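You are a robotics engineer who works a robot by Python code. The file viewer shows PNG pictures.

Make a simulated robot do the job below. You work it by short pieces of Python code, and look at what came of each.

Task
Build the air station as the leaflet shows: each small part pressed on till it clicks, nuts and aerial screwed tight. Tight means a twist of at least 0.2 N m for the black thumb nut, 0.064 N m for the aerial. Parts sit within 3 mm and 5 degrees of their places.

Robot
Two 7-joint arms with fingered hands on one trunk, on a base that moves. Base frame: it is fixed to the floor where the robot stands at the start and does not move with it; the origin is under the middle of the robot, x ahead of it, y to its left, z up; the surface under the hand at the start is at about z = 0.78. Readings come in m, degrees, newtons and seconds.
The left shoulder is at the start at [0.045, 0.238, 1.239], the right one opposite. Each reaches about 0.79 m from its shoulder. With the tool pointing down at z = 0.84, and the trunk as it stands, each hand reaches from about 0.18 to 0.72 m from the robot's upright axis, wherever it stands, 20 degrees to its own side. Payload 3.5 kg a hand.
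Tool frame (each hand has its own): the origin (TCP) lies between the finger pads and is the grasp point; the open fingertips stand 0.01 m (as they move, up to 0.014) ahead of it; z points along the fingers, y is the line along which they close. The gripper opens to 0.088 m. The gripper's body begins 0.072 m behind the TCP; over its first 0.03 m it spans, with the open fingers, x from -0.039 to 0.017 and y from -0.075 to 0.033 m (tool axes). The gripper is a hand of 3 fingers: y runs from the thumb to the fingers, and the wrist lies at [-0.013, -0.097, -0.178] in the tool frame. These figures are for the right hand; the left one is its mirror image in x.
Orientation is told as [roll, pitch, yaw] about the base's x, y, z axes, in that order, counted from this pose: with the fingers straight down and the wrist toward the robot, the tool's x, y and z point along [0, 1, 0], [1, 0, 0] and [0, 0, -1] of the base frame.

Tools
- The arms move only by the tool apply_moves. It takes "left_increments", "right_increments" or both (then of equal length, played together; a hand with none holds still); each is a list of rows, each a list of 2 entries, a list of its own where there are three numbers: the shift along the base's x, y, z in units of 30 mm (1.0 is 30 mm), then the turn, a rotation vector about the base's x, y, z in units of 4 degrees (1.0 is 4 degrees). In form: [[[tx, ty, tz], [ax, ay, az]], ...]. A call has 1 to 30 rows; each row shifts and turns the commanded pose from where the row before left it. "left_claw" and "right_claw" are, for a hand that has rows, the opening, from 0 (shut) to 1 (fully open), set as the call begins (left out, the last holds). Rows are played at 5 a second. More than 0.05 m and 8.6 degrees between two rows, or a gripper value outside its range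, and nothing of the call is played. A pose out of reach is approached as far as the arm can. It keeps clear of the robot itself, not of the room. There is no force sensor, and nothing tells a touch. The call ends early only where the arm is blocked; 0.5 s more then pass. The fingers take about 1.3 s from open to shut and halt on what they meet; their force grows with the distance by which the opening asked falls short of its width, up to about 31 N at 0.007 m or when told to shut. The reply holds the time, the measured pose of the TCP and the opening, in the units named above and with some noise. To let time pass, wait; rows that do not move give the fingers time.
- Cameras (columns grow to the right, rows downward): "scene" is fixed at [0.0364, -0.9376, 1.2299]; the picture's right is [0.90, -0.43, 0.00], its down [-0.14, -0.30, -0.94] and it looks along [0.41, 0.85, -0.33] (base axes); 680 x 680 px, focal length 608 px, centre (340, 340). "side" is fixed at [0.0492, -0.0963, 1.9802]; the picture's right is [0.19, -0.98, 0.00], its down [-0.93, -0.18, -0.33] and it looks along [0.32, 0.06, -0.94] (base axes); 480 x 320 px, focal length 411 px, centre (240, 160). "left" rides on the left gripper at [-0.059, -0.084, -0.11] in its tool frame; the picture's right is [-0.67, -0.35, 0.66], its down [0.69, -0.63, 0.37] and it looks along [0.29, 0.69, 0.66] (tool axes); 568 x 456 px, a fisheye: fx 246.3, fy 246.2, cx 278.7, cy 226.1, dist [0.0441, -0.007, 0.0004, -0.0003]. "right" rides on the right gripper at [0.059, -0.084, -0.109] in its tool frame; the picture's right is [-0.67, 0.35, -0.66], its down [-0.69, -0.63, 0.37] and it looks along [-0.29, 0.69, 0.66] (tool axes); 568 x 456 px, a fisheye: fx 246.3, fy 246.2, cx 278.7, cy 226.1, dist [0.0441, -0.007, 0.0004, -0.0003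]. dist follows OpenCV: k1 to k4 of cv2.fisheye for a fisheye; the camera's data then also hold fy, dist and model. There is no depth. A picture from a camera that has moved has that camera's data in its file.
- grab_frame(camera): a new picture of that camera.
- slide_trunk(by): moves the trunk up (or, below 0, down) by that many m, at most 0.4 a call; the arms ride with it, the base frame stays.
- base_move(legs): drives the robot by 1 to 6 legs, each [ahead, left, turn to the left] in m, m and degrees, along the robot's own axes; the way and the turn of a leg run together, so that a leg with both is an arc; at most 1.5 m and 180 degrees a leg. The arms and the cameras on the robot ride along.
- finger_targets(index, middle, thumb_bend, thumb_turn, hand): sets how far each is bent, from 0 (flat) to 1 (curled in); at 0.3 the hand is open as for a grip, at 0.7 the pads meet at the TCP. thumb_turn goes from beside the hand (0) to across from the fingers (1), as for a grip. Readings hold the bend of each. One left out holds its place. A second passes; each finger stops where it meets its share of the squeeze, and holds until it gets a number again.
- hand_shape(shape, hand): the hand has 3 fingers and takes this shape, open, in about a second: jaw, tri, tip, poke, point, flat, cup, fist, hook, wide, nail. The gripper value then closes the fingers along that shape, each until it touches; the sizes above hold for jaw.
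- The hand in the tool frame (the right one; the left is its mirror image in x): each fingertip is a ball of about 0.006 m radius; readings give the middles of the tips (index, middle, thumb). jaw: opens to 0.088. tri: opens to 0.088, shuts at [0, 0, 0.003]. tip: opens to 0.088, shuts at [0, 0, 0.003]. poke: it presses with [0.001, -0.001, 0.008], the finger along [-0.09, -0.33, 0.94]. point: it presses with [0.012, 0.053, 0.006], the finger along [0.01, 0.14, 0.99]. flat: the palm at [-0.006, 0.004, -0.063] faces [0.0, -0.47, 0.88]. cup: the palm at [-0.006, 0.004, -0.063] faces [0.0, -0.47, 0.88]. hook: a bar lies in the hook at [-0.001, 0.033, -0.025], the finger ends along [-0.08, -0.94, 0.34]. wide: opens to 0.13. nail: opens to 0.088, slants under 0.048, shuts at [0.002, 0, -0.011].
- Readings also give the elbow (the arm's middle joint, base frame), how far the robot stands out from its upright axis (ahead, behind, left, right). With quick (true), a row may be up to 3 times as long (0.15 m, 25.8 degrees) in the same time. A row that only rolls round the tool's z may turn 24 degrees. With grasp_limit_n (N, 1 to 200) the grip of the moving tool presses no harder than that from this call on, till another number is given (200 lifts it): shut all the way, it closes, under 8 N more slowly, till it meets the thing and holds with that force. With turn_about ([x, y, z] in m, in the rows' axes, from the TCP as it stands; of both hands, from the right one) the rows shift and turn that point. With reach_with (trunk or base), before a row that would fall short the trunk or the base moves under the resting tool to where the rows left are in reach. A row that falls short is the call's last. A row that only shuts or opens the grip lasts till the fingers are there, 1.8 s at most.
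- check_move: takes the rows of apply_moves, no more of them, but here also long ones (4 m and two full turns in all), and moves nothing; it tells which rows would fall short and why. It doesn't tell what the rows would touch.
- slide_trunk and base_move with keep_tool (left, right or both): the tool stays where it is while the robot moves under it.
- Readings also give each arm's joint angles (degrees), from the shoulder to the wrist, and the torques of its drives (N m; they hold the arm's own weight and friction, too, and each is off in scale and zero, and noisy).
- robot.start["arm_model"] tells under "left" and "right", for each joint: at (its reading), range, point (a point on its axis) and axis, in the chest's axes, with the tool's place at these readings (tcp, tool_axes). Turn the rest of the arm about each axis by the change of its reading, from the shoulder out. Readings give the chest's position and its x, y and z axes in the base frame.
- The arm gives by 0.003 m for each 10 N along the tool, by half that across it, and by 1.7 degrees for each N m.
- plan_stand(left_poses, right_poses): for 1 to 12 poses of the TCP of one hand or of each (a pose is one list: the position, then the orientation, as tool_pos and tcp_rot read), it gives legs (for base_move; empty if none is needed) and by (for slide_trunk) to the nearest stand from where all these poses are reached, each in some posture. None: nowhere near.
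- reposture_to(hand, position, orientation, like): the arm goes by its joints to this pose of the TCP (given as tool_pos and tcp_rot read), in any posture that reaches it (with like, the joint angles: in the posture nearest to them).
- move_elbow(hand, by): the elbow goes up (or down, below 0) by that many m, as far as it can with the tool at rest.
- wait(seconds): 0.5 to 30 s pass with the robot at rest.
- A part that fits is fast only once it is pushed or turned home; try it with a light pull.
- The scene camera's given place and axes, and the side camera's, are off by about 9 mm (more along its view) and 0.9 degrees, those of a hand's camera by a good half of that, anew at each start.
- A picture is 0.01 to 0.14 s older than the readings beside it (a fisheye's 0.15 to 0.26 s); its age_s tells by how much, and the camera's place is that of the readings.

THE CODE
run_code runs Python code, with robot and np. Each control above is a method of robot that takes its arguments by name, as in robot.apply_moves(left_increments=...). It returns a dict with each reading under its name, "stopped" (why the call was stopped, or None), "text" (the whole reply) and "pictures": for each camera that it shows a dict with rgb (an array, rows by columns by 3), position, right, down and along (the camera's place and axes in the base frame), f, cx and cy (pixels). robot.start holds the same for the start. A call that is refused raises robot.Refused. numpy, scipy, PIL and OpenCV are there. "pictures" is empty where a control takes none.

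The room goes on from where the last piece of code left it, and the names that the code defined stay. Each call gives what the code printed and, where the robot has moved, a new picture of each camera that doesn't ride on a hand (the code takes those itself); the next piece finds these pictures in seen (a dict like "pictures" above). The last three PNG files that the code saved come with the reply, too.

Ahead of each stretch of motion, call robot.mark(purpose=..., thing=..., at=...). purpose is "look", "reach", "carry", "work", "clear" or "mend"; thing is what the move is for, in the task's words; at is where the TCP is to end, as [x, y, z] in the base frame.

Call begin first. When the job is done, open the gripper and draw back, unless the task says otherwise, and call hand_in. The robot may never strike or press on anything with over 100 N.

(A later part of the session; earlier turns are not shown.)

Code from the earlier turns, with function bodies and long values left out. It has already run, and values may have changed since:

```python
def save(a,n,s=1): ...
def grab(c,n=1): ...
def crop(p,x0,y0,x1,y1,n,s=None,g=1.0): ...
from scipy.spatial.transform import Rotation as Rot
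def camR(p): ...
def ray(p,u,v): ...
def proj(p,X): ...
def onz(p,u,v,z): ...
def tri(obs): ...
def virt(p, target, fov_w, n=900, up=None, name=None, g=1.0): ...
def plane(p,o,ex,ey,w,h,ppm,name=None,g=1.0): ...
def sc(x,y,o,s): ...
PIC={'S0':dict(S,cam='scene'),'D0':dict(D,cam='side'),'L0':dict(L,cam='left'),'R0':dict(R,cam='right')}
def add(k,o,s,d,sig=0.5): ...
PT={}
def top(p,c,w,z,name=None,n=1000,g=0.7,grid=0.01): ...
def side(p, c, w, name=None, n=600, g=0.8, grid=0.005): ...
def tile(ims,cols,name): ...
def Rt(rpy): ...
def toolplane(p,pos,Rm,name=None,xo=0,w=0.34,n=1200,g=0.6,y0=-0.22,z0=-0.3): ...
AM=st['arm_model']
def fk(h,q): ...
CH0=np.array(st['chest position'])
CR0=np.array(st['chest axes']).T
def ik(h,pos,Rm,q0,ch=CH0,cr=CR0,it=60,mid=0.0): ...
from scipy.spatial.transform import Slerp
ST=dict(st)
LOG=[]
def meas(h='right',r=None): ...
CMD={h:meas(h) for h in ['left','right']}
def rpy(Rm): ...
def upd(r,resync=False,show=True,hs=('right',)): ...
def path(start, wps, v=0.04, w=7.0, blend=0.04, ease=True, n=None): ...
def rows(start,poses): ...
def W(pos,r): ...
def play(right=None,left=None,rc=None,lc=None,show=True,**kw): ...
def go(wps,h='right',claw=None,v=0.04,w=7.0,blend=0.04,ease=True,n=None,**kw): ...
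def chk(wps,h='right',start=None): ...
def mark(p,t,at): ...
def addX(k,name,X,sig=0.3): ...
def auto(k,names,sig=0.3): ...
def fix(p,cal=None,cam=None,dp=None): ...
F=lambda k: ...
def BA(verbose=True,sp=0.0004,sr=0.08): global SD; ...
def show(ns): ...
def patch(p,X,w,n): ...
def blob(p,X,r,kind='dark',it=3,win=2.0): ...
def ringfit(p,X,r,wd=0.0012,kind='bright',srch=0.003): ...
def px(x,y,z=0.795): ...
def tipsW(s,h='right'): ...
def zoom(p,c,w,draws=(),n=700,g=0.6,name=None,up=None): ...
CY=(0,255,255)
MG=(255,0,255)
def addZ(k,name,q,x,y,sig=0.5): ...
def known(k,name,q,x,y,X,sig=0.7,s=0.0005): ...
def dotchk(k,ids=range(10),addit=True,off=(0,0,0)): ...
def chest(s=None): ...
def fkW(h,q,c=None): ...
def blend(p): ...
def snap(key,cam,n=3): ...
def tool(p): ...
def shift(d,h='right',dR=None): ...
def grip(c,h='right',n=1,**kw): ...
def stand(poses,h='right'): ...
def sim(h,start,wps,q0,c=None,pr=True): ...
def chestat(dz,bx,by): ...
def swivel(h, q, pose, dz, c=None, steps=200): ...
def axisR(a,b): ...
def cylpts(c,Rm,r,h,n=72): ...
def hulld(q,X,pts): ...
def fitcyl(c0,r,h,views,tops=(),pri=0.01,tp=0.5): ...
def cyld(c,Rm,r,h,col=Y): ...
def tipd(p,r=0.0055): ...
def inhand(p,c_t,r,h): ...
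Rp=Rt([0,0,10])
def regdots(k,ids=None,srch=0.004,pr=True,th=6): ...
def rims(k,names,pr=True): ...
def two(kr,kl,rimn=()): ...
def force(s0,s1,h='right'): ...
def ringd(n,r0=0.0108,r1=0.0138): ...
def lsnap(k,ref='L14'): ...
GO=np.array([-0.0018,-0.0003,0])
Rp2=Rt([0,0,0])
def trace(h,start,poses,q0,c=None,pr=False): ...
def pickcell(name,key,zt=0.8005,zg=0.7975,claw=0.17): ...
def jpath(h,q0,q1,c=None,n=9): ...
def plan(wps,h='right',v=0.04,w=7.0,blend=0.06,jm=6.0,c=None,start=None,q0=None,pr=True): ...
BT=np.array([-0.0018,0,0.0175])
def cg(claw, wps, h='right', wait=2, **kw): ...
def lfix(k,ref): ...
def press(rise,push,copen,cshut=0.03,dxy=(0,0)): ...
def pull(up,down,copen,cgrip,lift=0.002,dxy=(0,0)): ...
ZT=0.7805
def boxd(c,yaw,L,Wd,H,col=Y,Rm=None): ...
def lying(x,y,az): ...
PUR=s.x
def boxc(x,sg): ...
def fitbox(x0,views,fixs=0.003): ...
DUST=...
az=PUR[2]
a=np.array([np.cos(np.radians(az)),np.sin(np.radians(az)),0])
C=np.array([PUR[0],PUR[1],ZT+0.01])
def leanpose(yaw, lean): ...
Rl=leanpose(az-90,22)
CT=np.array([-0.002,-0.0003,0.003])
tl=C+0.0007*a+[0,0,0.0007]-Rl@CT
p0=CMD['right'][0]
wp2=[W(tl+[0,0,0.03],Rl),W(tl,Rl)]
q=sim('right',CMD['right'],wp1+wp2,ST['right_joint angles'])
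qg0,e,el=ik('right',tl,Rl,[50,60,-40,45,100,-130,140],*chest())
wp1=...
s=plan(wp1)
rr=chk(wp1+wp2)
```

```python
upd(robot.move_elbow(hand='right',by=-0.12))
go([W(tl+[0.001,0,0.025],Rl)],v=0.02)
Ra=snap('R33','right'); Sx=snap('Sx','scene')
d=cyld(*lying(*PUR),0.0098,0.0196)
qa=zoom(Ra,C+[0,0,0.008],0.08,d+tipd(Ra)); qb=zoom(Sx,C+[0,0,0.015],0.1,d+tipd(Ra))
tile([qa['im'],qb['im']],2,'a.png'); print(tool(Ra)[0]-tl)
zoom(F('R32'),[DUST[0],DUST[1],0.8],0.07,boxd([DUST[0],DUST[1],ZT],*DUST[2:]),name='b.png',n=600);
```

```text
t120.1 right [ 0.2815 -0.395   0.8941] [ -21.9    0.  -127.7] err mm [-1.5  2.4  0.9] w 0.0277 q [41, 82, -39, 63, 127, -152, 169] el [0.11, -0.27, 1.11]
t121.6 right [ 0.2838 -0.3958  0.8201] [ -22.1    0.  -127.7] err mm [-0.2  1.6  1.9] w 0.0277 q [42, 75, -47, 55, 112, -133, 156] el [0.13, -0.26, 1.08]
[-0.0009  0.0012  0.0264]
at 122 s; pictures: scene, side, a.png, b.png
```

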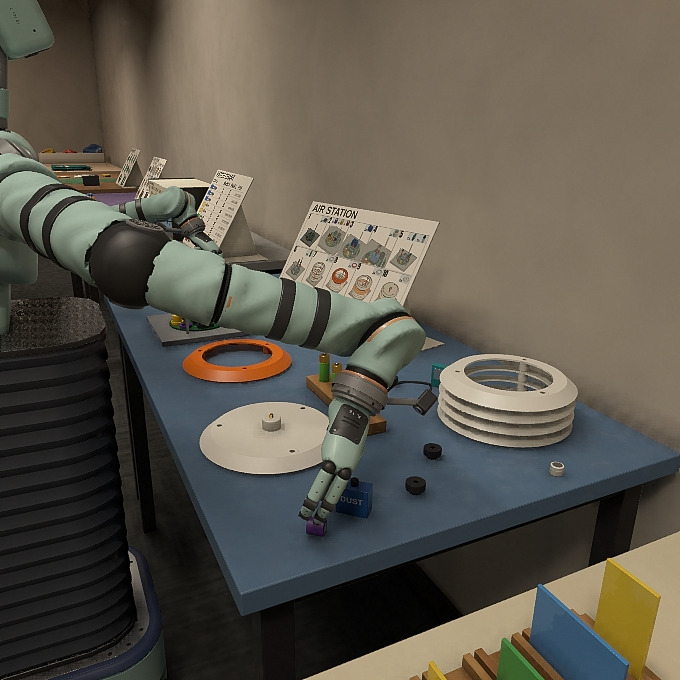

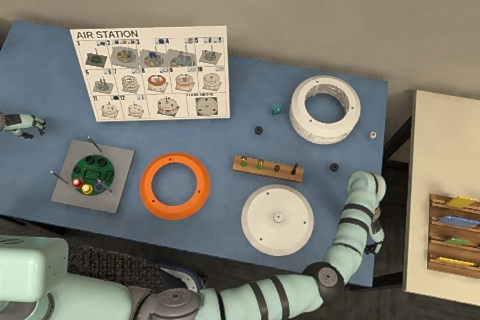

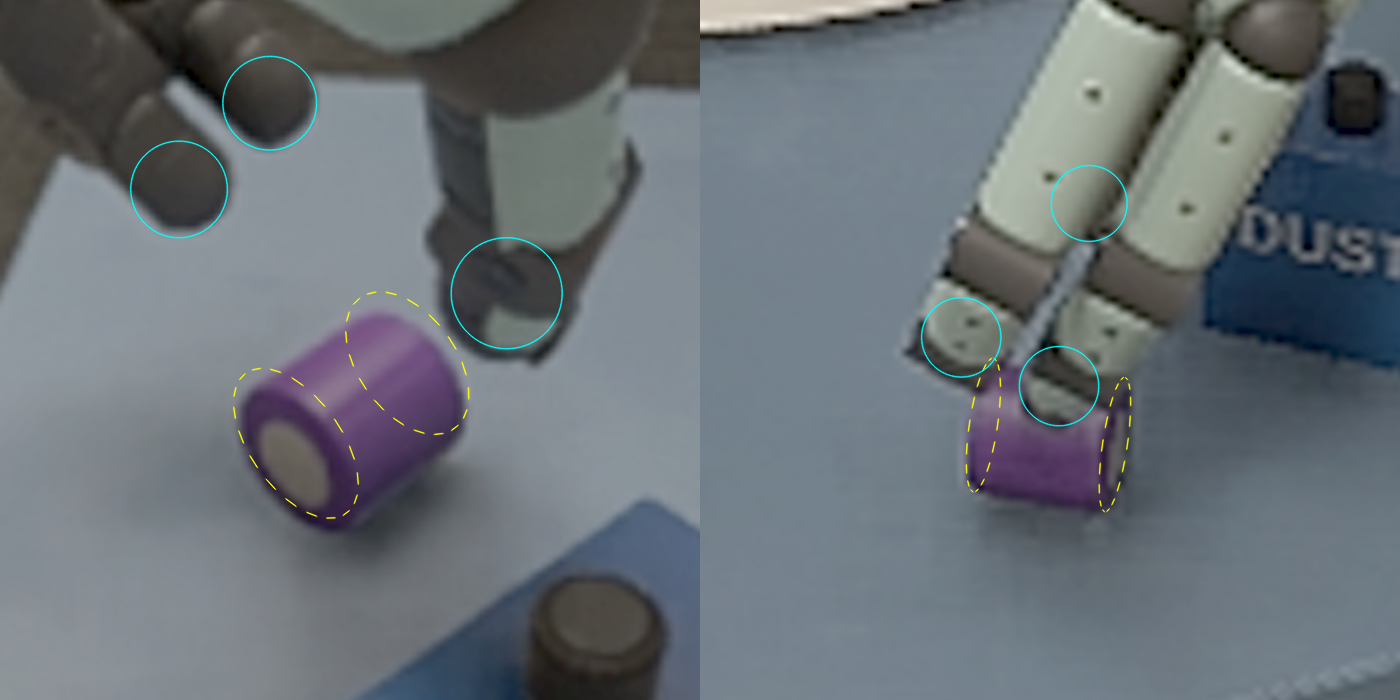

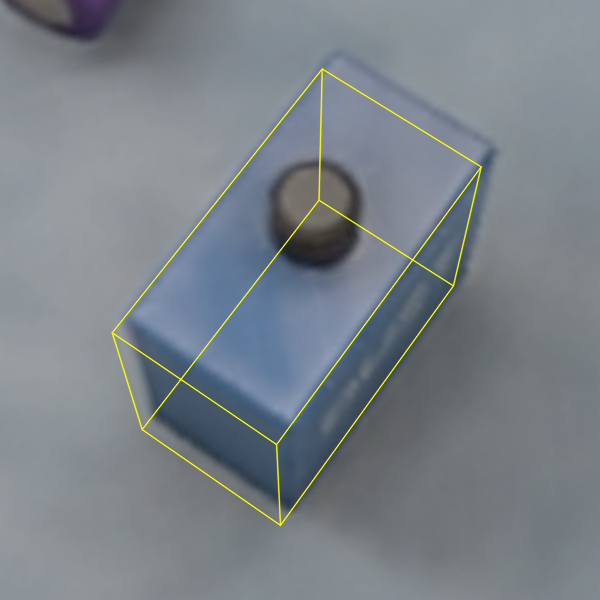

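```python
t0=tool(Ra)[0]
go([shift(tl-t0+[0.0015,0,0.003])],v=0.01)
Ra=snap('R34','right'); Sx=snap('Sx','scene')
qa=zoom(Ra,C+[0,0,0.003],0.06,d+tipd(Ra)); qb=zoom(Sx,C+[0,0,0.005],0.06,d+tipd(Ra))
tile([qa['im'],qb['im']],2,'a.png'); print(tool(Ra)[0]-tl,PIC['R34']['raw'][0]-PIC['R34']['alt'][0],ST['right_fingertips'])
```

```text
t122.9 right [ 0.2849 -0.3974  0.7955] [ -22.1    0.  -127.7] err mm [-1.5  1.3  0.6] w 0.0277 q [42, 72, -47, 50, 107, -129, 151] el [0.14, -0.25, 1.06]
[ 0.0018 -0.0001  0.002 ] [-0.0004  0.     -0.0003] [[0.0056, 0.0204, 0.0032], [-0.0095, 0.0197, 0.0035], [-0.0006, -0.021, 0.0029]]
at 123 s; pictures: scene, side, a.png
```

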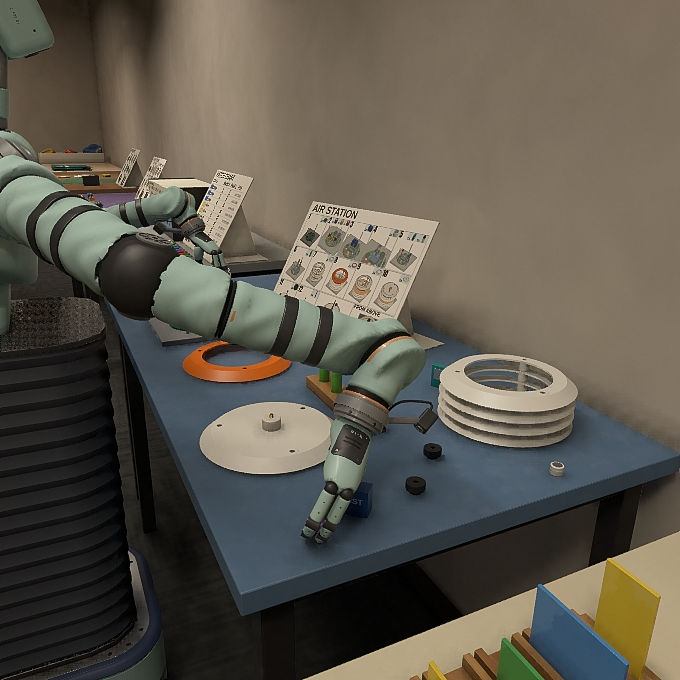

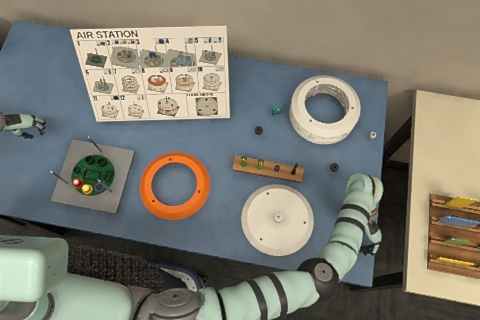

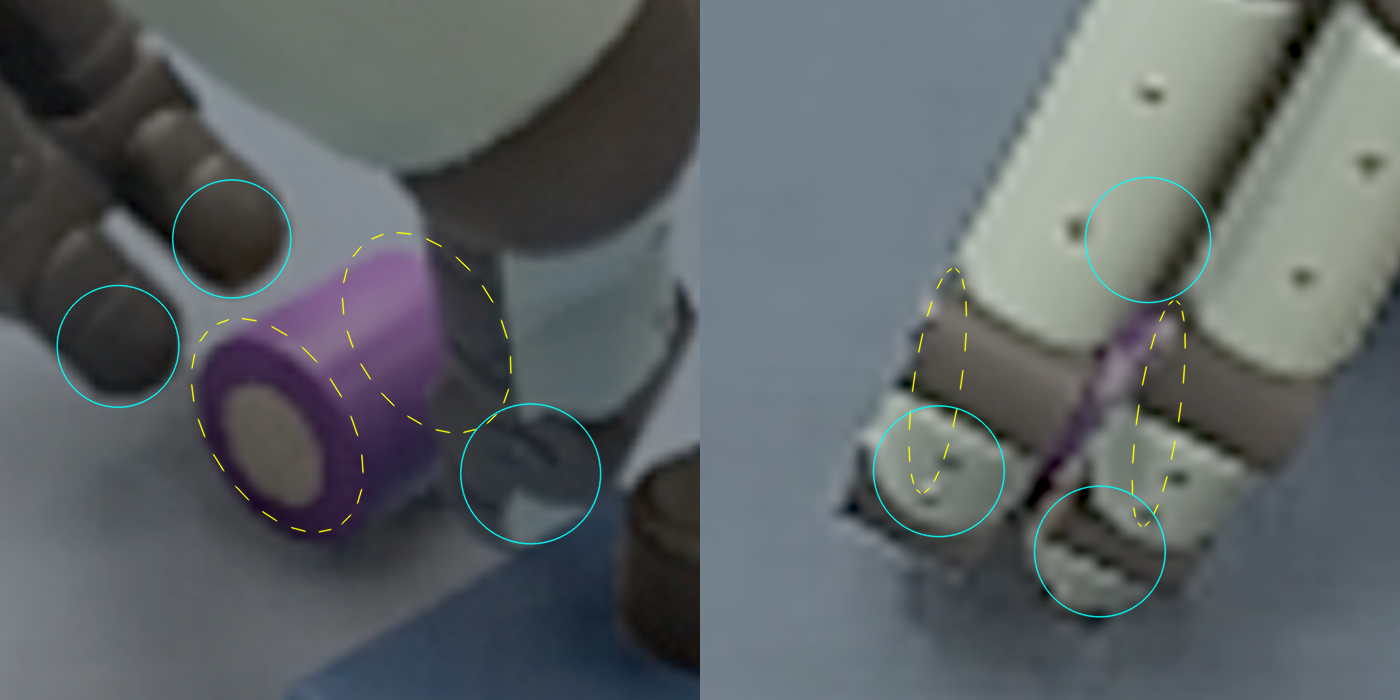

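```python
go([shift([-0.0005,0,-0.0023])],v=0.003,ease=False,show=False)
grip(0.185); print(ST['right_bend'],ST['right_fingertips'])
Ra=snap('R35','right',1)
zoom(Ra,C+[0,0,0.003],0.06,d+tipd(Ra),name='a.png')
for dyaw in (75,90,105):
    Rz=Rot.from_euler('z',dyaw,degrees=True).as_matrix(); Re=Rz@leanpose(az-90,-56); ce=np.array([0.262,-0.35,ZT+0.0135]); te=ce-Re@CT
    wp3=[W(tl+[0,0,0.035],Rl),W(te+[0,0,0.035],Re),W(te,Re),W(te+[0,0,0.03],Re),W([ce[0],ce[1],0.83],[0,0,-30]),W([ce[0],ce[1],0.798],[0,0,-30])]
    print('  ',dyaw,end=' '); plan(wp3,blend=0.01); chk(wp3)
```

```text
t124.7 right [ 0.2851 -0.3979  0.7924] [ -21.9   -0.1 -127.7] err mm [-0.8  0.8 -0.2] w 0.0164 q [42, 72, -47, 50, 107, -128, 151] el [0.13, -0.25, 1.06]
[0.63, 0.63, 0.63, 1.0] [[0.0053, 0.0139, 0.0027], [-0.0084, 0.014, 0.0035], [-0.0007, -0.0144, 0.0019]]
   75 rows 247 q2 max 133 q range [-55, 71, -147, 49, -50, -133, -40] [107, 133, 1, 107, 164, 75, 172] end [-55, 117, 1, 101, 164, 19, -38] ikerr 0.1290 elbow z min 1.06 end el [ 0.05 -0.27  1.23]
every row is in reach
right fingertips at the last pose, as now bent (base frame): [[0.275, -0.352, 0.796], [0.268, -0.364, 0.796], [0.248, -0.342, 0.797]]
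   90 rows 201 q2 max 120 q range [-55, 71, -147, 49, -2, -133, -39] [101, 120, 1, 106, 164, 82, 172] end [-55, 117, 1, 101, 164, 19, -38] ikerr 0.0015 elbow z min 1.06 end el [ 0.05 -0.27  1.23]
every row is in reach
right fingertips at the last pose, as now bent (base frame): [[0.275, -0.352, 0.796], [0.268, -0.364, 0.796], [0.248, -0.342, 0.797]]
   105 rows 152 q2 max 147 q range [-55, 71, -147, 49, 98, -133, -41] [131, 147, 1, 105, 164, 19, 154] end [-55, 117, 1, 101, 164, 19, -38] ikerr 0.1086 elbow z min 1.06 end el [ 0.05 -0.27  1.23]
every row is in reach
right fingertips at the last pose, as now bent (base frame): [[0.275, -0.352, 0.796], [0.268, -0.364, 0.796], [0.248, -0.342, 0.797]]
at 125 s; pictures: scene, side, a.png
```

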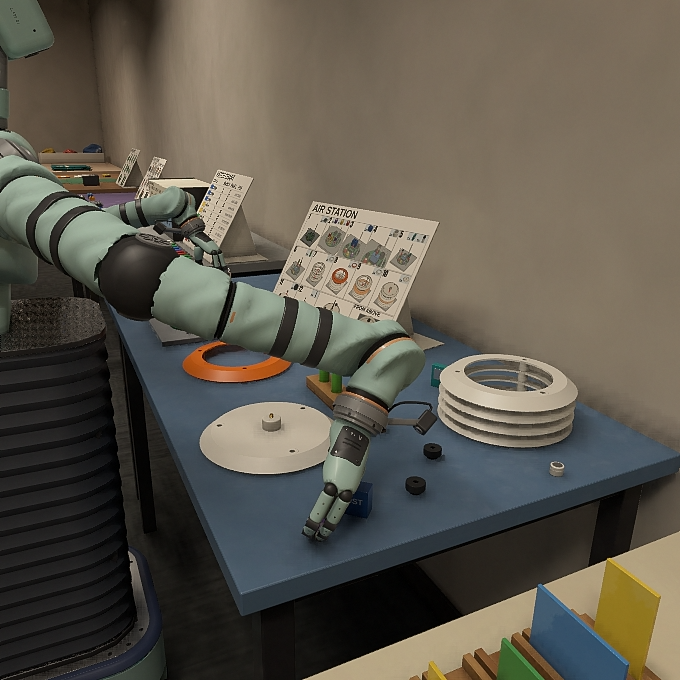

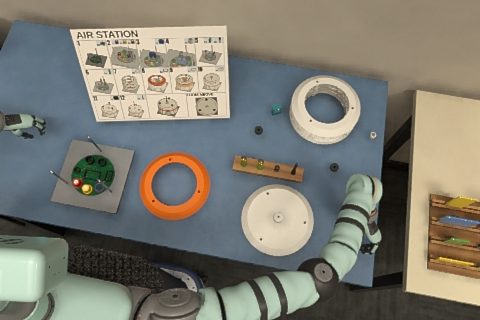

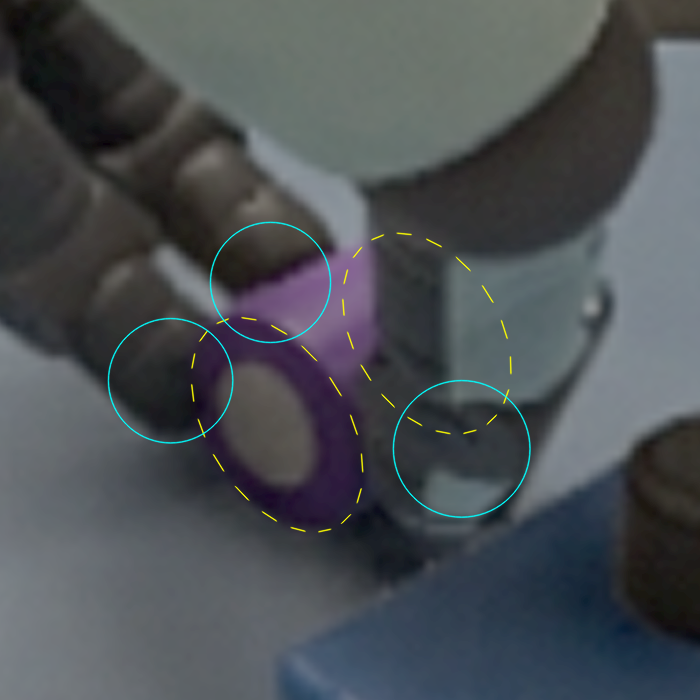

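```python
NS=dict(k=0.0,p=4)
def ik(h,pos,Rm,q0,ch=CH0,cr=CR0,it=60):
    lo,hi=np.array(AM[h]['range']).T; q=np.array(q0,float); pd=cr.T@(np.array(pos)-ch); Rd=cr.T@Rm
    for k in range(it):
        p,Rc,pts,axs=fk(h,q); e=np.concatenate([pd-p,0.2*Rot.from_matrix(Rd@Rc.T).as_rotvec()])
        if np.linalg.norm(e)<1e-4: break
        J=np.concatenate([np.cross(axs,p-pts).T,0.2*axs.T]); w=np.ones(7)
        for rep in range(2):
            Jw=J*w; dq=w*(Jw.T@np.linalg.solve(Jw@Jw.T+1e-4*np.eye(6),e))
            w=np.where(((q<=lo+1e-6)&(dq<0))|((q>=hi-1e-6)&(dq>0)),0,w)
        dq=np.degrees(dq); dq*=min(1,12/np.abs(dq).max())
        if k==0 and NS['k']:
            n=np.linalg.svd(J)[2][-1]; u=(q-(lo+hi)/2)/((hi-lo)/2); g=np.sign(u)*np.abs(u)**NS['p']
            dq=dq-NS['k']*min(np.linalg.norm(e),0.05)*n*(n@g)
        q=np.clip(q+dq,lo,hi)
    return q,np.linalg.norm(e),ch+cr@pts[3]
byt={l['time']:l for l in LOG}
segs=[(120.1,121.6),(121.6,122.9),(82.6,84.3),(84.3,85.8),(108.2,110.9),(45.7,47.3),(62.9,64.6),(15.5,17.7),(35.5,36.7)]
def run(k,p,pr=False):
    NS.update(k=k,p=p); tot=0
    for a_,b_ in segs:
        s0,s1=byt[a_],byt[b_]; c=chest(s0); A=fkW('right',s0['right_joint angles'],c)[:2]; B=fkW('right',s1['right_joint angles'],c)[:2]
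        Q,E=trace('right',A,path(A,[B],v=0.02,ease=False),s0['right_joint angles'],c); dq=Q[-1]-s1['right_joint angles']; tot+=dq@dq
        if pr: print(a_,dq.round(1))
    return round(tot)
run(0,4,True)
for p in (1,3,6): print(p,[run(k,p) for k in (50,100,200,400,800)])
```

```text
120.1 [-4.9 -3.7 13.4 -0.3 -4.3 -7.9  2.8]
121.6 [-0.1 -0.   0.1  0.  -0.  -0.1  0. ]
82.6 [-7.3 -0.8  5.2 -0.1 -2.7 -8.4 -0.6]
84.3 [-0.  0.  0.  0. -0. -0. -0.]
108.2 [-3.6 -0.6  2.8 -0.  -0.6 -5.2  0.9]
45.7 [-0. -0.  0. -0. -0. -0. -0.]
62.9 [-0.4 -0.2  0.3 -0.   0.  -0.6  0.1]
15.5 [ 0.1  0.1 -0.2  0.   0.1  0.1  0. ]
35.5 [ 0.1 -0.1  0.1  0.  -0.  -0.1 -0. ]
1 [433, 368, 276, 209, 332]
3 [395, 297, 158, 56, 295]
6 [423, 344, 221, 82, 91]
at 125 s; pictures: none, as the robot has not moved
```

```python
NS=dict(k=1.0,m=18)
def ik(h,pos,Rm,q0,ch=CH0,cr=CR0,it=60):
    lo,hi=np.array(AM[h]['range']).T; q=np.array(q0,float); pd=cr.T@(np.array(pos)-ch); Rd=cr.T@Rm
    for k in range(it):
        p,Rc,pts,axs=fk(h,q); e=np.concatenate([pd-p,0.2*Rot.from_matrix(Rd@Rc.T).as_rotvec()])
        if np.linalg.norm(e)<1e-4: break
        J=np.concatenate([np.cross(axs,p-pts).T,0.2*axs.T]); w=np.ones(7)
        for rep in range(2):
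            Jw=J*w; dq=w*(Jw.T@np.linalg.solve(Jw@Jw.T+1e-4*np.eye(6),e))
            w=np.where(((q<=lo+1e-6)&(dq<0))|((q>=hi-1e-6)&(dq>0)),0,w)
        dq=np.degrees(dq); dq*=min(1,12/np.abs(dq).max())
        if k==0 and NS['k']:
            g=np.maximum(q-(hi-NS['m']),0)-np.maximum((lo+NS['m'])-q,0)
            if g.any(): n=np.linalg.svd(J)[2][-1]; dq=dq-n*np.clip(NS['k']*(n@g)*min(np.linalg.norm(e),0.02)/0.01,-4,4)
        q=np.clip(q+dq,lo,hi)
    return q,np.linalg.norm(e),ch+cr@pts[3]
def run(k,m,pr=False):
    NS.update(k=k,m=m); tot=0
    for a_,b_ in segs:
        s0,s1=byt[a_],byt[b_]; c=chest(s0); A=fkW('right',s0['right_joint angles'],c)[:2]; B=fkW('right',s1['right_joint angles'],c)[:2]
        Q,E=trace('right',A,path(A,[B],v=0.02,ease=False),s0['right_joint angles'],c); dq=Q[-1]-s1['right_joint angles']; tot+=dq@dq
        if pr: print(a_,dq.round(1))
    return round(tot)
for m in (17,20,23): print(m,[run(k,m) for k in (0.2,0.5,1,2)])
NS.update(k=0.7,m=20)
for dz in (-0.03,-0.05,-0.07):
    qg=swivel('right',ST['right_joint angles'],CMD['right'],dz); print(dz,qg.round())
    for dyaw in (85,100):
        Rz=Rot.from_euler('z',dyaw,degrees=True).as_matrix(); Re=Rz@leanpose(az-90,-56); ce=np.array([0.262,-0.365,ZT+0.0135]); te=ce-Re@CT
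        Rm1=Slerp([0,1],Rot.from_matrix([Rl,Re]))(0.1).as_matrix()
        wp3=[W(tl+[-0.008,-0.002,0.018],Rm1),W(te+[0,0,0.018],Re),W(te,Re),W(te+[0,0,0.03],Re),W([ce[0],ce[1],0.83],[0,0,-30]),W([ce[0],ce[1],0.798],[0,0,-30])]
        print('  ',dyaw,end=' '); plan(wp3,blend=0.01,q0=qg)
```

```text
17 [356, 245, 201, 207]
20 [298, 189, 164, 182]
23 [242, 154, 149, 204]
-0.03 [  38.   65.  -28.   46.   95. -137.  151.]
   85 rows 47 q2 max 81 q range [-30, 42, -28, 46, 66, -137, 8] [38, 81, 39, 102, 125, -40, 152] end [-25, 63, 22, 100, 66, -56, 43] ikerr 0.0001 elbow z min 0.94 end el [-0.1  -0.26  1.03]
   100 rows 47 q2 max 80 q range [-24, 47, -28, 46, 66, -137, 4] [38, 80, 41, 102, 135, -57, 151] end [-21, 54, 27, 100, 66, -65, 38] ikerr 0.0001 elbow z min 0.95 end el [-0.1  -0.24  0.99]
-0.05 [  36.   60.  -14.   46.   86. -143.  151.]
   85 rows 42 q2 max 68 q range [-21, 37, -14, 46, 66, -143, 13] [36, 68, 46, 102, 118, -57, 152] end [-19, 51, 30, 100, 66, -68, 36] ikerr 0.0001 elbow z min 0.92 end el [-0.1  -0.23  0.97]
   100 rows 44 q2 max 68 q range [-16, 43, -14, 46, 65, -143, 8] [36, 68, 49, 103, 128, -72, 152] end [-14, 44, 35, 100, 65, -76, 32] ikerr 0.0001 elbow z min 0.93 end el [-0.09 -0.21  0.94]
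-0.07 [  35.   54.    2.   46.   72. -148.  149.]
   85 rows 41 q2 max 58 q range [-16, 34, 2, 46, 65, -151, 16] [35, 58, 51, 103, 114, -66, 151] end [-14, 45, 34, 100, 65, -75, 32] ikerr 0.0001 elbow z min 0.91 end el [-0.09 -0.21  0.94]
   100 rows 42 q2 max 59 q range [-11, 38, 2, 46, 64, -150, 10] [35, 59, 54, 103, 123, -81, 150] end [-9, 38, 39, 101, 64, -82, 28] ikerr 0.0001 elbow z min 0.92 end el [-0.07 -0.19  0.92]
at 125 s; pictures: none, as the robot has not moved
```

```python
upd(robot.move_elbow(hand='right',by=-0.05))
Rz=Rot.from_euler('z',90,degrees=True).as_matrix(); Re=Rz@leanpose(az-90,-56); ce=np.array([0.262,-0.365,ZT+0.0135]); te=ce-Re@CT
Rm1=Slerp([0,1],Rot.from_matrix([Rl,Re]))(0.08).as_matrix()
mark('mend','purple gas sensor',te)
wp3=[W(CMD['right'][0]+[-0.004,-0.002,0.02],Rm1),W(te+[0,0,0.022],Re),W(te+[0,0,0.005],Re)]
s=plan(wp3,blend=0.008,w=6.5); rr=chk(wp3)
if 'every row' in rr['text'] and plan.err<0.002:
    play(right=s); print(ST['right_bend'])
    Ra=snap('R36','right',2); Sx=snap('Sx','scene',2); t,Rm=tool(Ra)
    cc=t+Rm@CT; ax=Rm@Rl.T@a; Rc=Rot.align_vectors([ax],[[0,0,1]])[0].as_matrix(); d=cyld(cc-0.01*ax,Rc,0.01,0.02)+[('circ',[cc[0],cc[1],ZT],0.01,MG)]
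    tile([zoom(Ra,cc,0.06,d+tipd(Ra))['im'],zoom(Sx,cc,0.07,d+tipd(Ra))['im']],2,'a.png')
```

```text
t125.9 right [ 0.2851 -0.398   0.7926] [ -22.    -0.1 -127.8] err mm [-0.8  0.7  0. ] w 0.0149 q [33, 60, -11, 49, 88, -147, 154] el [0.13, -0.23, 1.01]
rows 31 q2 max 67 q range [-18, 38, -11, 49, 73, -147, 12] [34, 67, 48, 95, 121, -65, 154] end [-8, 38, 48, 70, 120, -77, 12] ikerr 0.0001 elbow z min 0.92 end el [-0.07 -0.19  0.92]
every row is in reach
right fingertips at the last pose, as now bent (base frame): [[0.274, -0.369, 0.805], [0.269, -0.376, 0.794], [0.249, -0.354, 0.801]]
t132.8 right [ 0.2595 -0.3645  0.8035] [ 56.1   0.4 -38.1] err mm [-1.9  1.8  1.2] w 0.0164 q [-10, 38, 48, 72, 121, -76, 13] el [-0.08, -0.19, 0.92]
[0.62, 0.62, 0.63, 1.0]
at 133 s; pictures: scene, side, a.png
```

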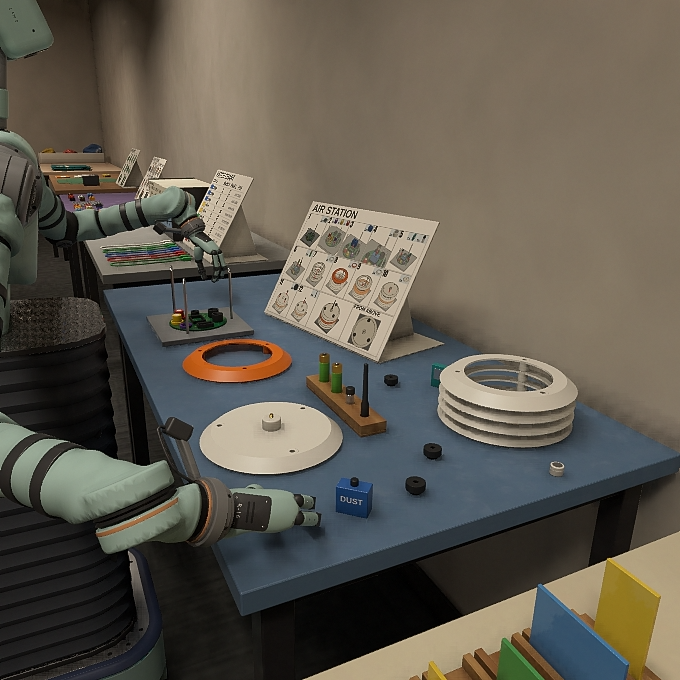

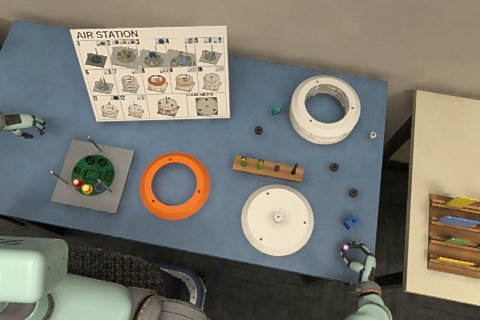

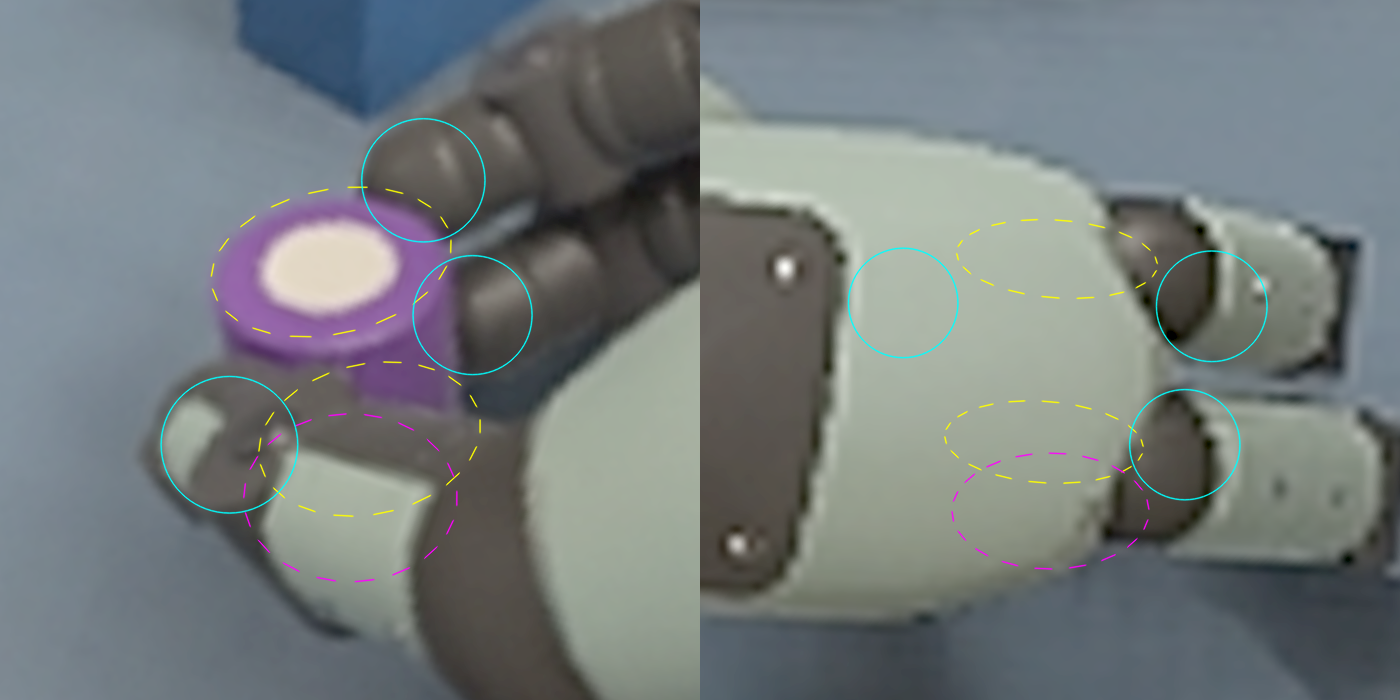

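```python
go([shift([0,0,-0.0065])],v=0.004,ease=False)
Rg=Rt([0,0,-35]); cxy=CMD['right'][0]+Re@CT; tg=np.array([cxy[0],cxy[1],0])-Rg@GO
wp=[shift([0,0,0.025]),W([tg[0],tg[1],0.828],Rg)]
s=plan(wp,blend=0.005,w=7.5)
play(right=[CMD['right']]+s,rc=0.40)
Ra=snap('R37','right'); Sx=snap('Sx','scene'); save(Ra['rgb'],'b.png',2)
```

```text
t133.7 right [ 0.2593 -0.3646  0.7964] [ 56.1   0.4 -38.1] err mm [-2.1  1.7  0.6] w 0.0164 q [-9, 38, 48, 70, 121, -76, 11] el [-0.08, -0.19, 0.92]
rows 13 q2 max 51 q range [-18, 38, 33, 70, 66, -77, 11] [-9, 51, 48, 104, 121, -68, 46] end [-18, 51, 33, 104, 66, -77, 46] ikerr 0.0001 elbow z min 0.92 end el [-0.09 -0.23  0.97]
t137.9 right [ 0.2616 -0.361   0.8296] [  0.1   0.2 -35.2] err mm [-1.7  2.7  1.6] w 0.0338 q [-19, 51, 34, 106, 66, -78, 47] el [-0.1, -0.23, 0.98]
at 138 s; pictures: scene, side, b.png
```

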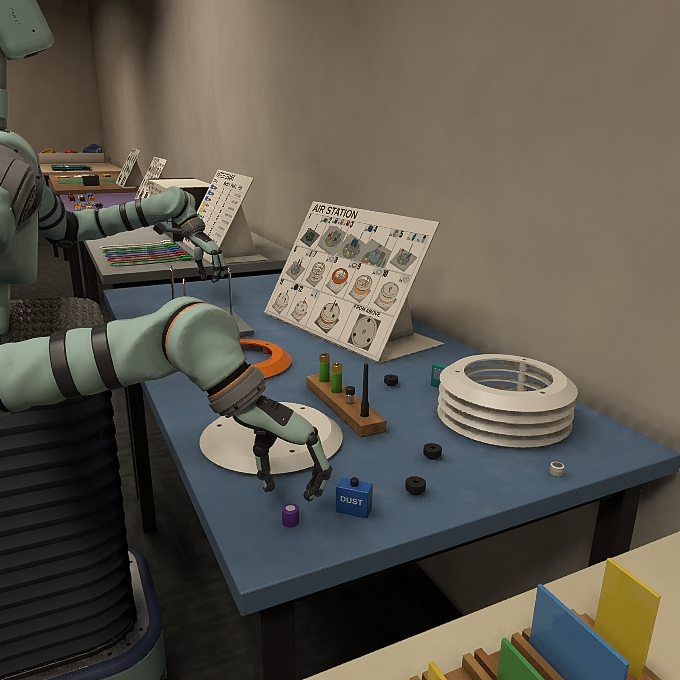

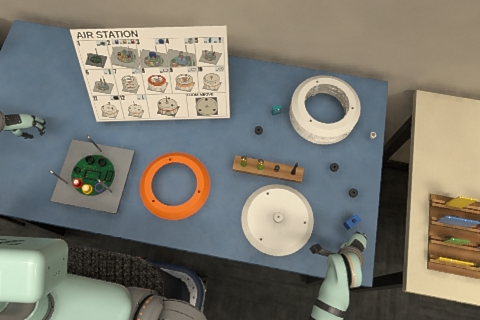

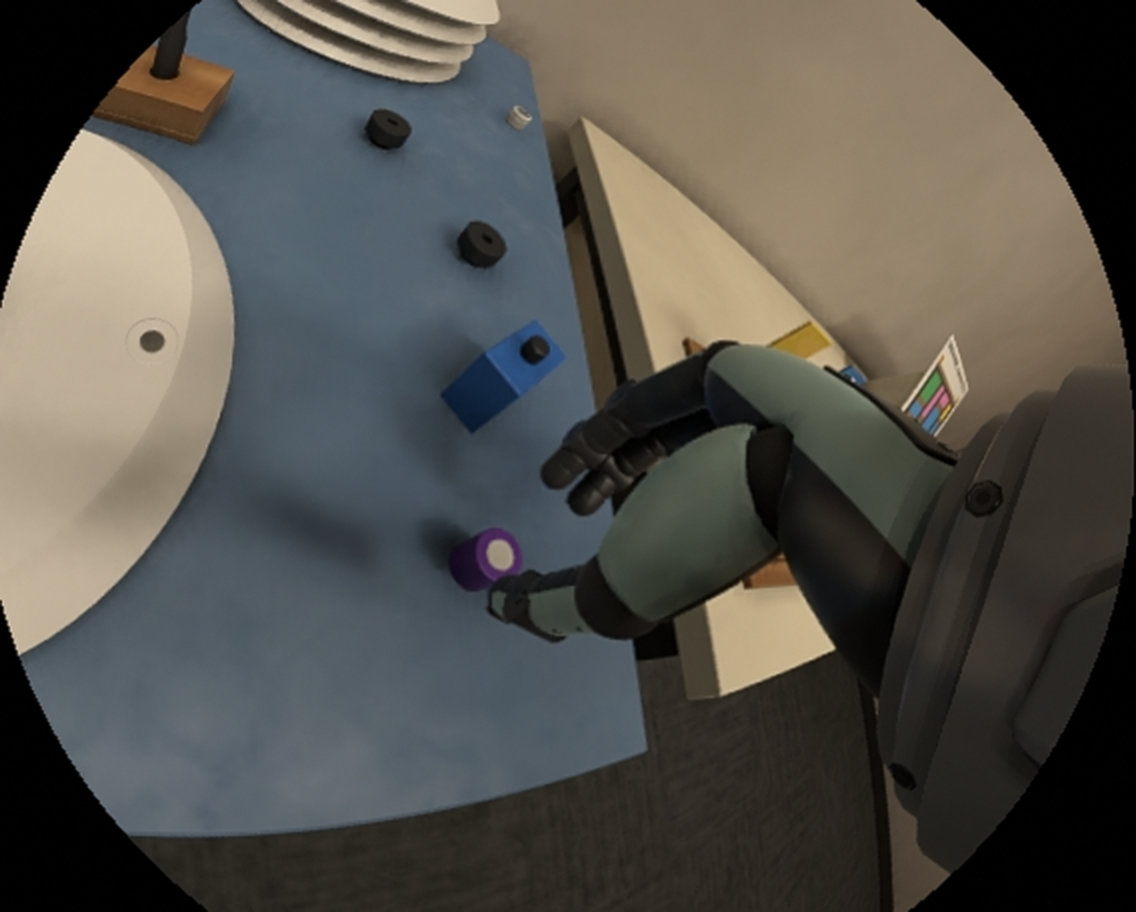

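```python
PT['pur']=blob(Ra,onz(Ra,250,277,0.8005),0.006,'white',win=1.5)
mark('reach','purple gas sensor',[PT['pur'][0],PT['pur'][1],0.798])
if pickcell('pur','R37',claw=0.175):
    sk=PT['s_pur']; tp=sk-Rp@BT; p0=CMD['right'][0]
    mark('carry','purple gas sensor',[tp[0],tp[1],0.816])
    s=plan([W([p0[0],p0[1],0.86],Rg),W([0.36,-0.17,0.91],[0,0,-15]),W([0.41,0.10,0.94],[0,0,5]),W([0.35,0.30,0.965],Rp),W([tp[0],tp[1],0.96],Rp)])
    play(right=s); print(ST['right_bend'])
    if np.linalg.norm(meas()[0]-CMD['right'][0])<0.004:
        go([W([tp[0],tp[1],0.875],Rp)],v=0.025)
        Ra=snap('R38','right'); save(Ra['rgb'],'b.png',2)
```

```text
[ 0.2613 -0.3636  0.8005] [-0.0021  0.001   0.0283]
t139.1 right [ 0.2631 -0.3618  0.797 ] [  0.2   0.3 -35.2] err mm [-1.1  2.8  0.4] w 0.0338 q [-17, 48, 31, 103, 62, -73, 44] el [-0.1, -0.22, 0.96]
t140.6 right [ 0.263  -0.3616  0.7972] [  0.2   0.3 -35.1] err mm [-1.2  3.   0.6] w 0.0151 q [-17, 48, 31, 103, 62, -73, 44] el [-0.1, -0.22, 0.96]
[0.65, 0.63, 0.64, 1.0]
rows 27 q2 max 66 q range [-18, 9, -64, 102, 62, -145, 44] [84, 66, 34, 131, 96, -73, 149] end [84, 9, -64, 112, 96, -145, 149] ikerr 0.0001 elbow z min 0.96 end el [0.3  0.08 1.07]
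t147.1 right [0.2984 0.369  0.962 ] [0.1 0.  9.9] err mm [-2.6  0.3  2. ] w 0.0139 q [91, 12, -69, 113, 97, -136, 150] el [0.3, 0.08, 1.11]
[0.63, 0.62, 0.64, 1.0]
t148.8 right [0.2985 0.3697 0.876 ] [0.  0.  9.9] err mm [-2.5  1.   1. ] w 0.0138 q [83, 10, -79, 110, 79, -125, 144] el [0.3, 0.07, 1.05]
at 149 s; pictures: scene, side, a.png, b.png
```

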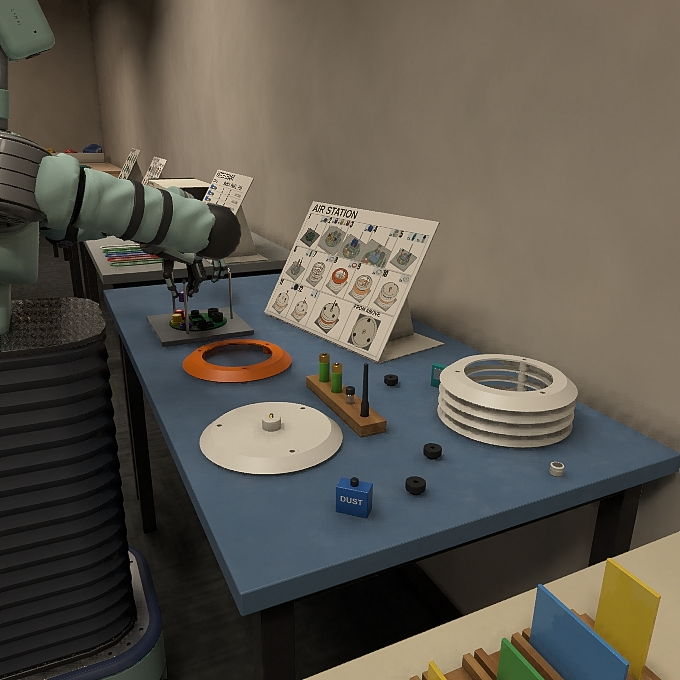

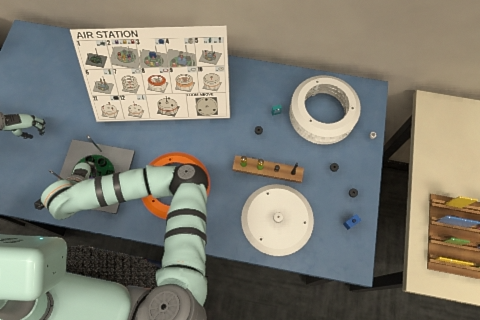

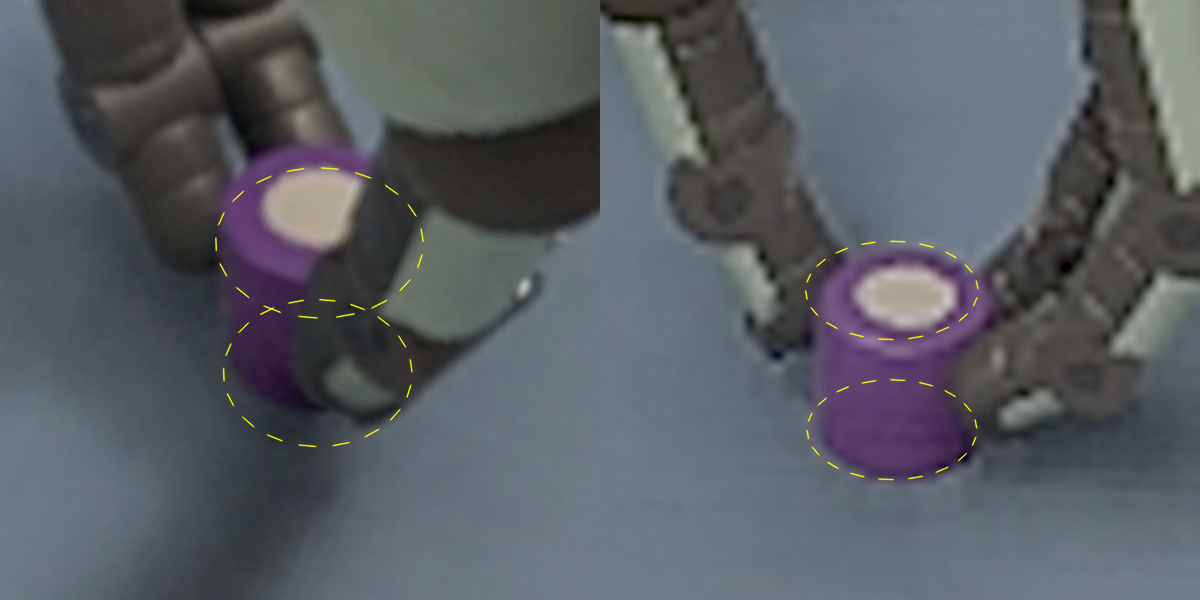

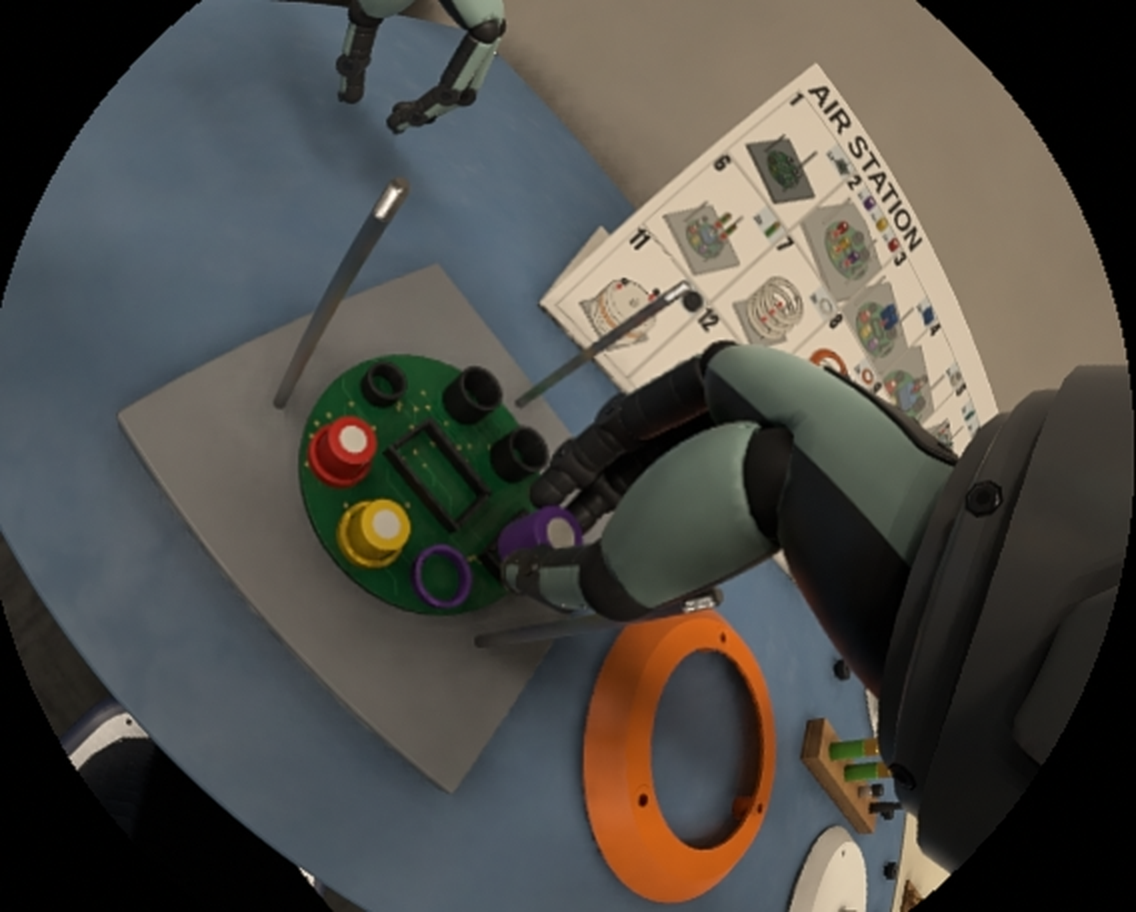

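```python
regdots('R38'); rims('R38',['s_pur','s_probe']); BA(sp=0.0006,verbose=False)
BT=np.array([-0.0022,0.0003,0.0162])
t,Rm=tool(F('R38')); bb=t+Rm@BT; sk=PT['s_pur']; print(bb,sk)
go([shift(sk+[0,0,0.003]-bb)],v=0.018)
Ra,La=two('R39','L39',[])
t,Rm=tool(Ra); bb=t+Rm@BT; print(bb,PT['s_pur'],ST['right_bend'])
d=cyld(bb,np.eye(3),0.01,0.02,CY)+ringd('s_pur'); Sx=snap('Sx','scene',4)
qa,qb=zoom(Ra,bb+[0,0,0.005],0.05,d,g=0.55),zoom(La,bb+[0,0,0.005],0.05,d,g=0.55)
tile([qa['im'],qb['im']],2,'a.png')
```

```text
R38 [('d3', [-0.4, 0.9])]
R38 s_pur [-0.6  0.2  0. ]
R38 s_probe [-0.1  0.9  0. ]
[0.299  0.367  0.8595] [0.3012 0.3669 0.8034]
t150.2 right [0.3005 0.3686 0.8214] [0.  0.  9.9] err mm [-2.8 -0.  -0.4] w 0.0138 q [77, 9, -84, 105, 68, -117, 140] el [0.28, 0.06, 1.02]
R39 0 dots 
L39 7 dots [ 0.1143 -0.3286]
[0.3008 0.3665 0.8056] [0.3012 0.3669 0.8034] [0.63, 0.62, 0.64, 1.0]
at 150 s; pictures: scene, side, a.png
```

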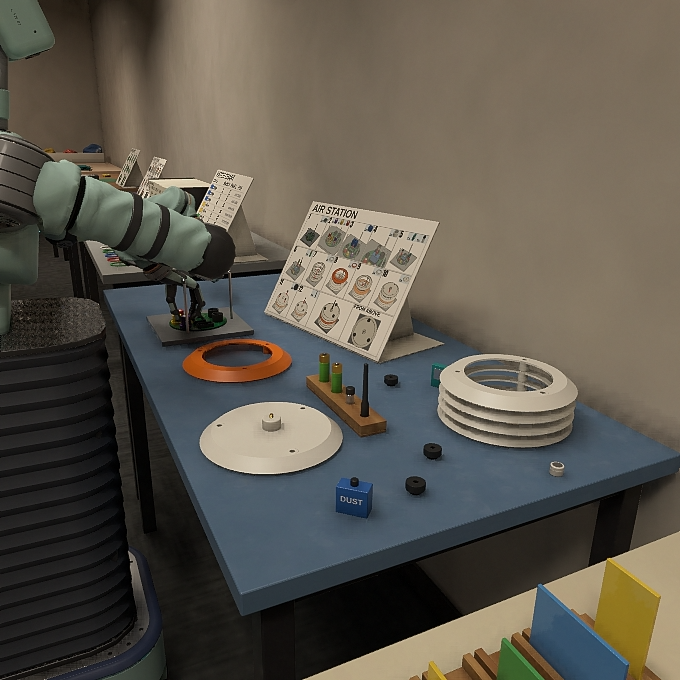

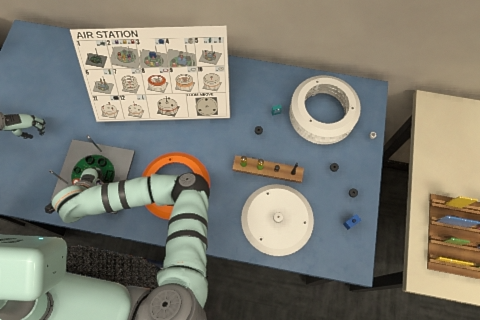

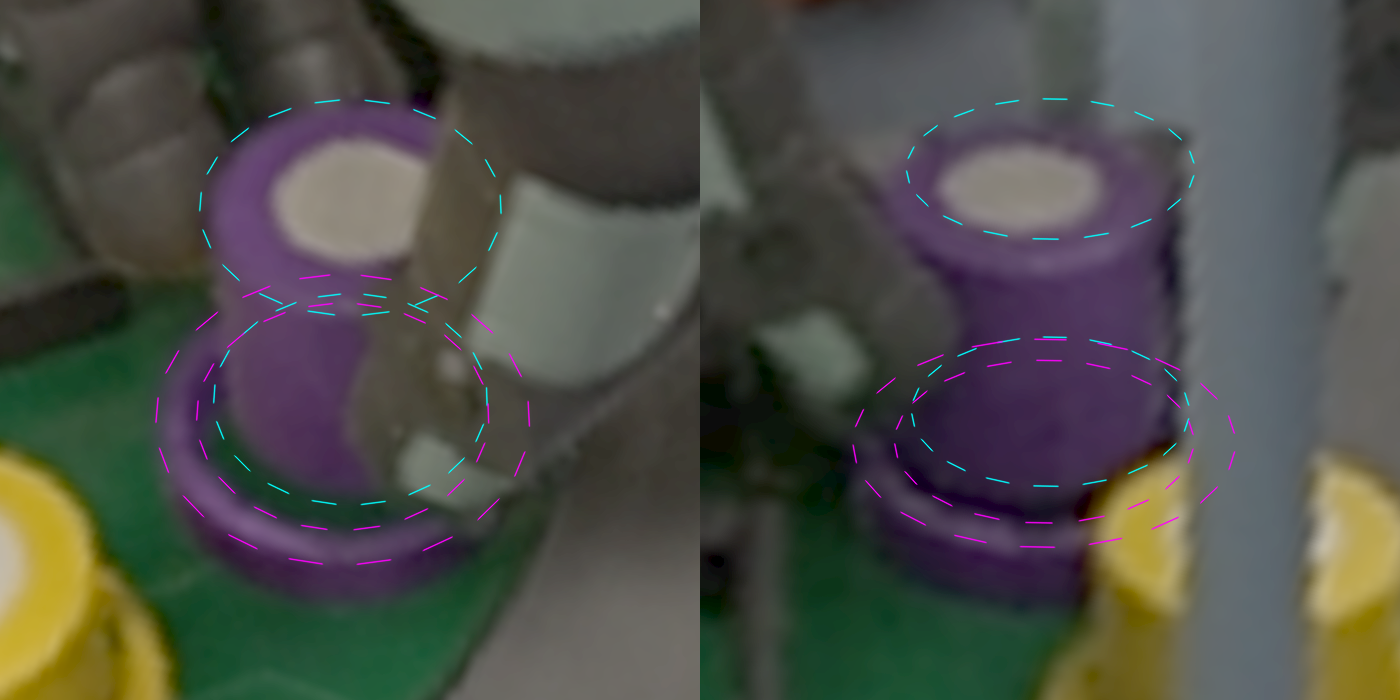

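```python
go([shift([-0.0014,0.0018,0.0006])],v=0.003,ease=False)
Ra=snap('R40','right'); La=lsnap('L40','L39')
bb=PT['s_pur']+[0,0,0.001]; d=cyld(bb,np.eye(3),0.01,0.02,CY)+ringd('s_pur')
tile([zoom(Ra,bb+[0,0,0.005],0.05,d,g=0.55)['im'],zoom(La,bb+[0,0,0.005],0.05,d,g=0.55)['im']],2,'a.png')
```

```text
t150.7 right [0.2989 0.3708 0.8229] [0.  0.  9.9] err mm [-3.   0.4  0.5] w 0.0138 q [77, 9, -84, 105, 68, -118, 140] el [0.28, 0.06, 1.02]
at 151 s; pictures: scene, side, a.png
```

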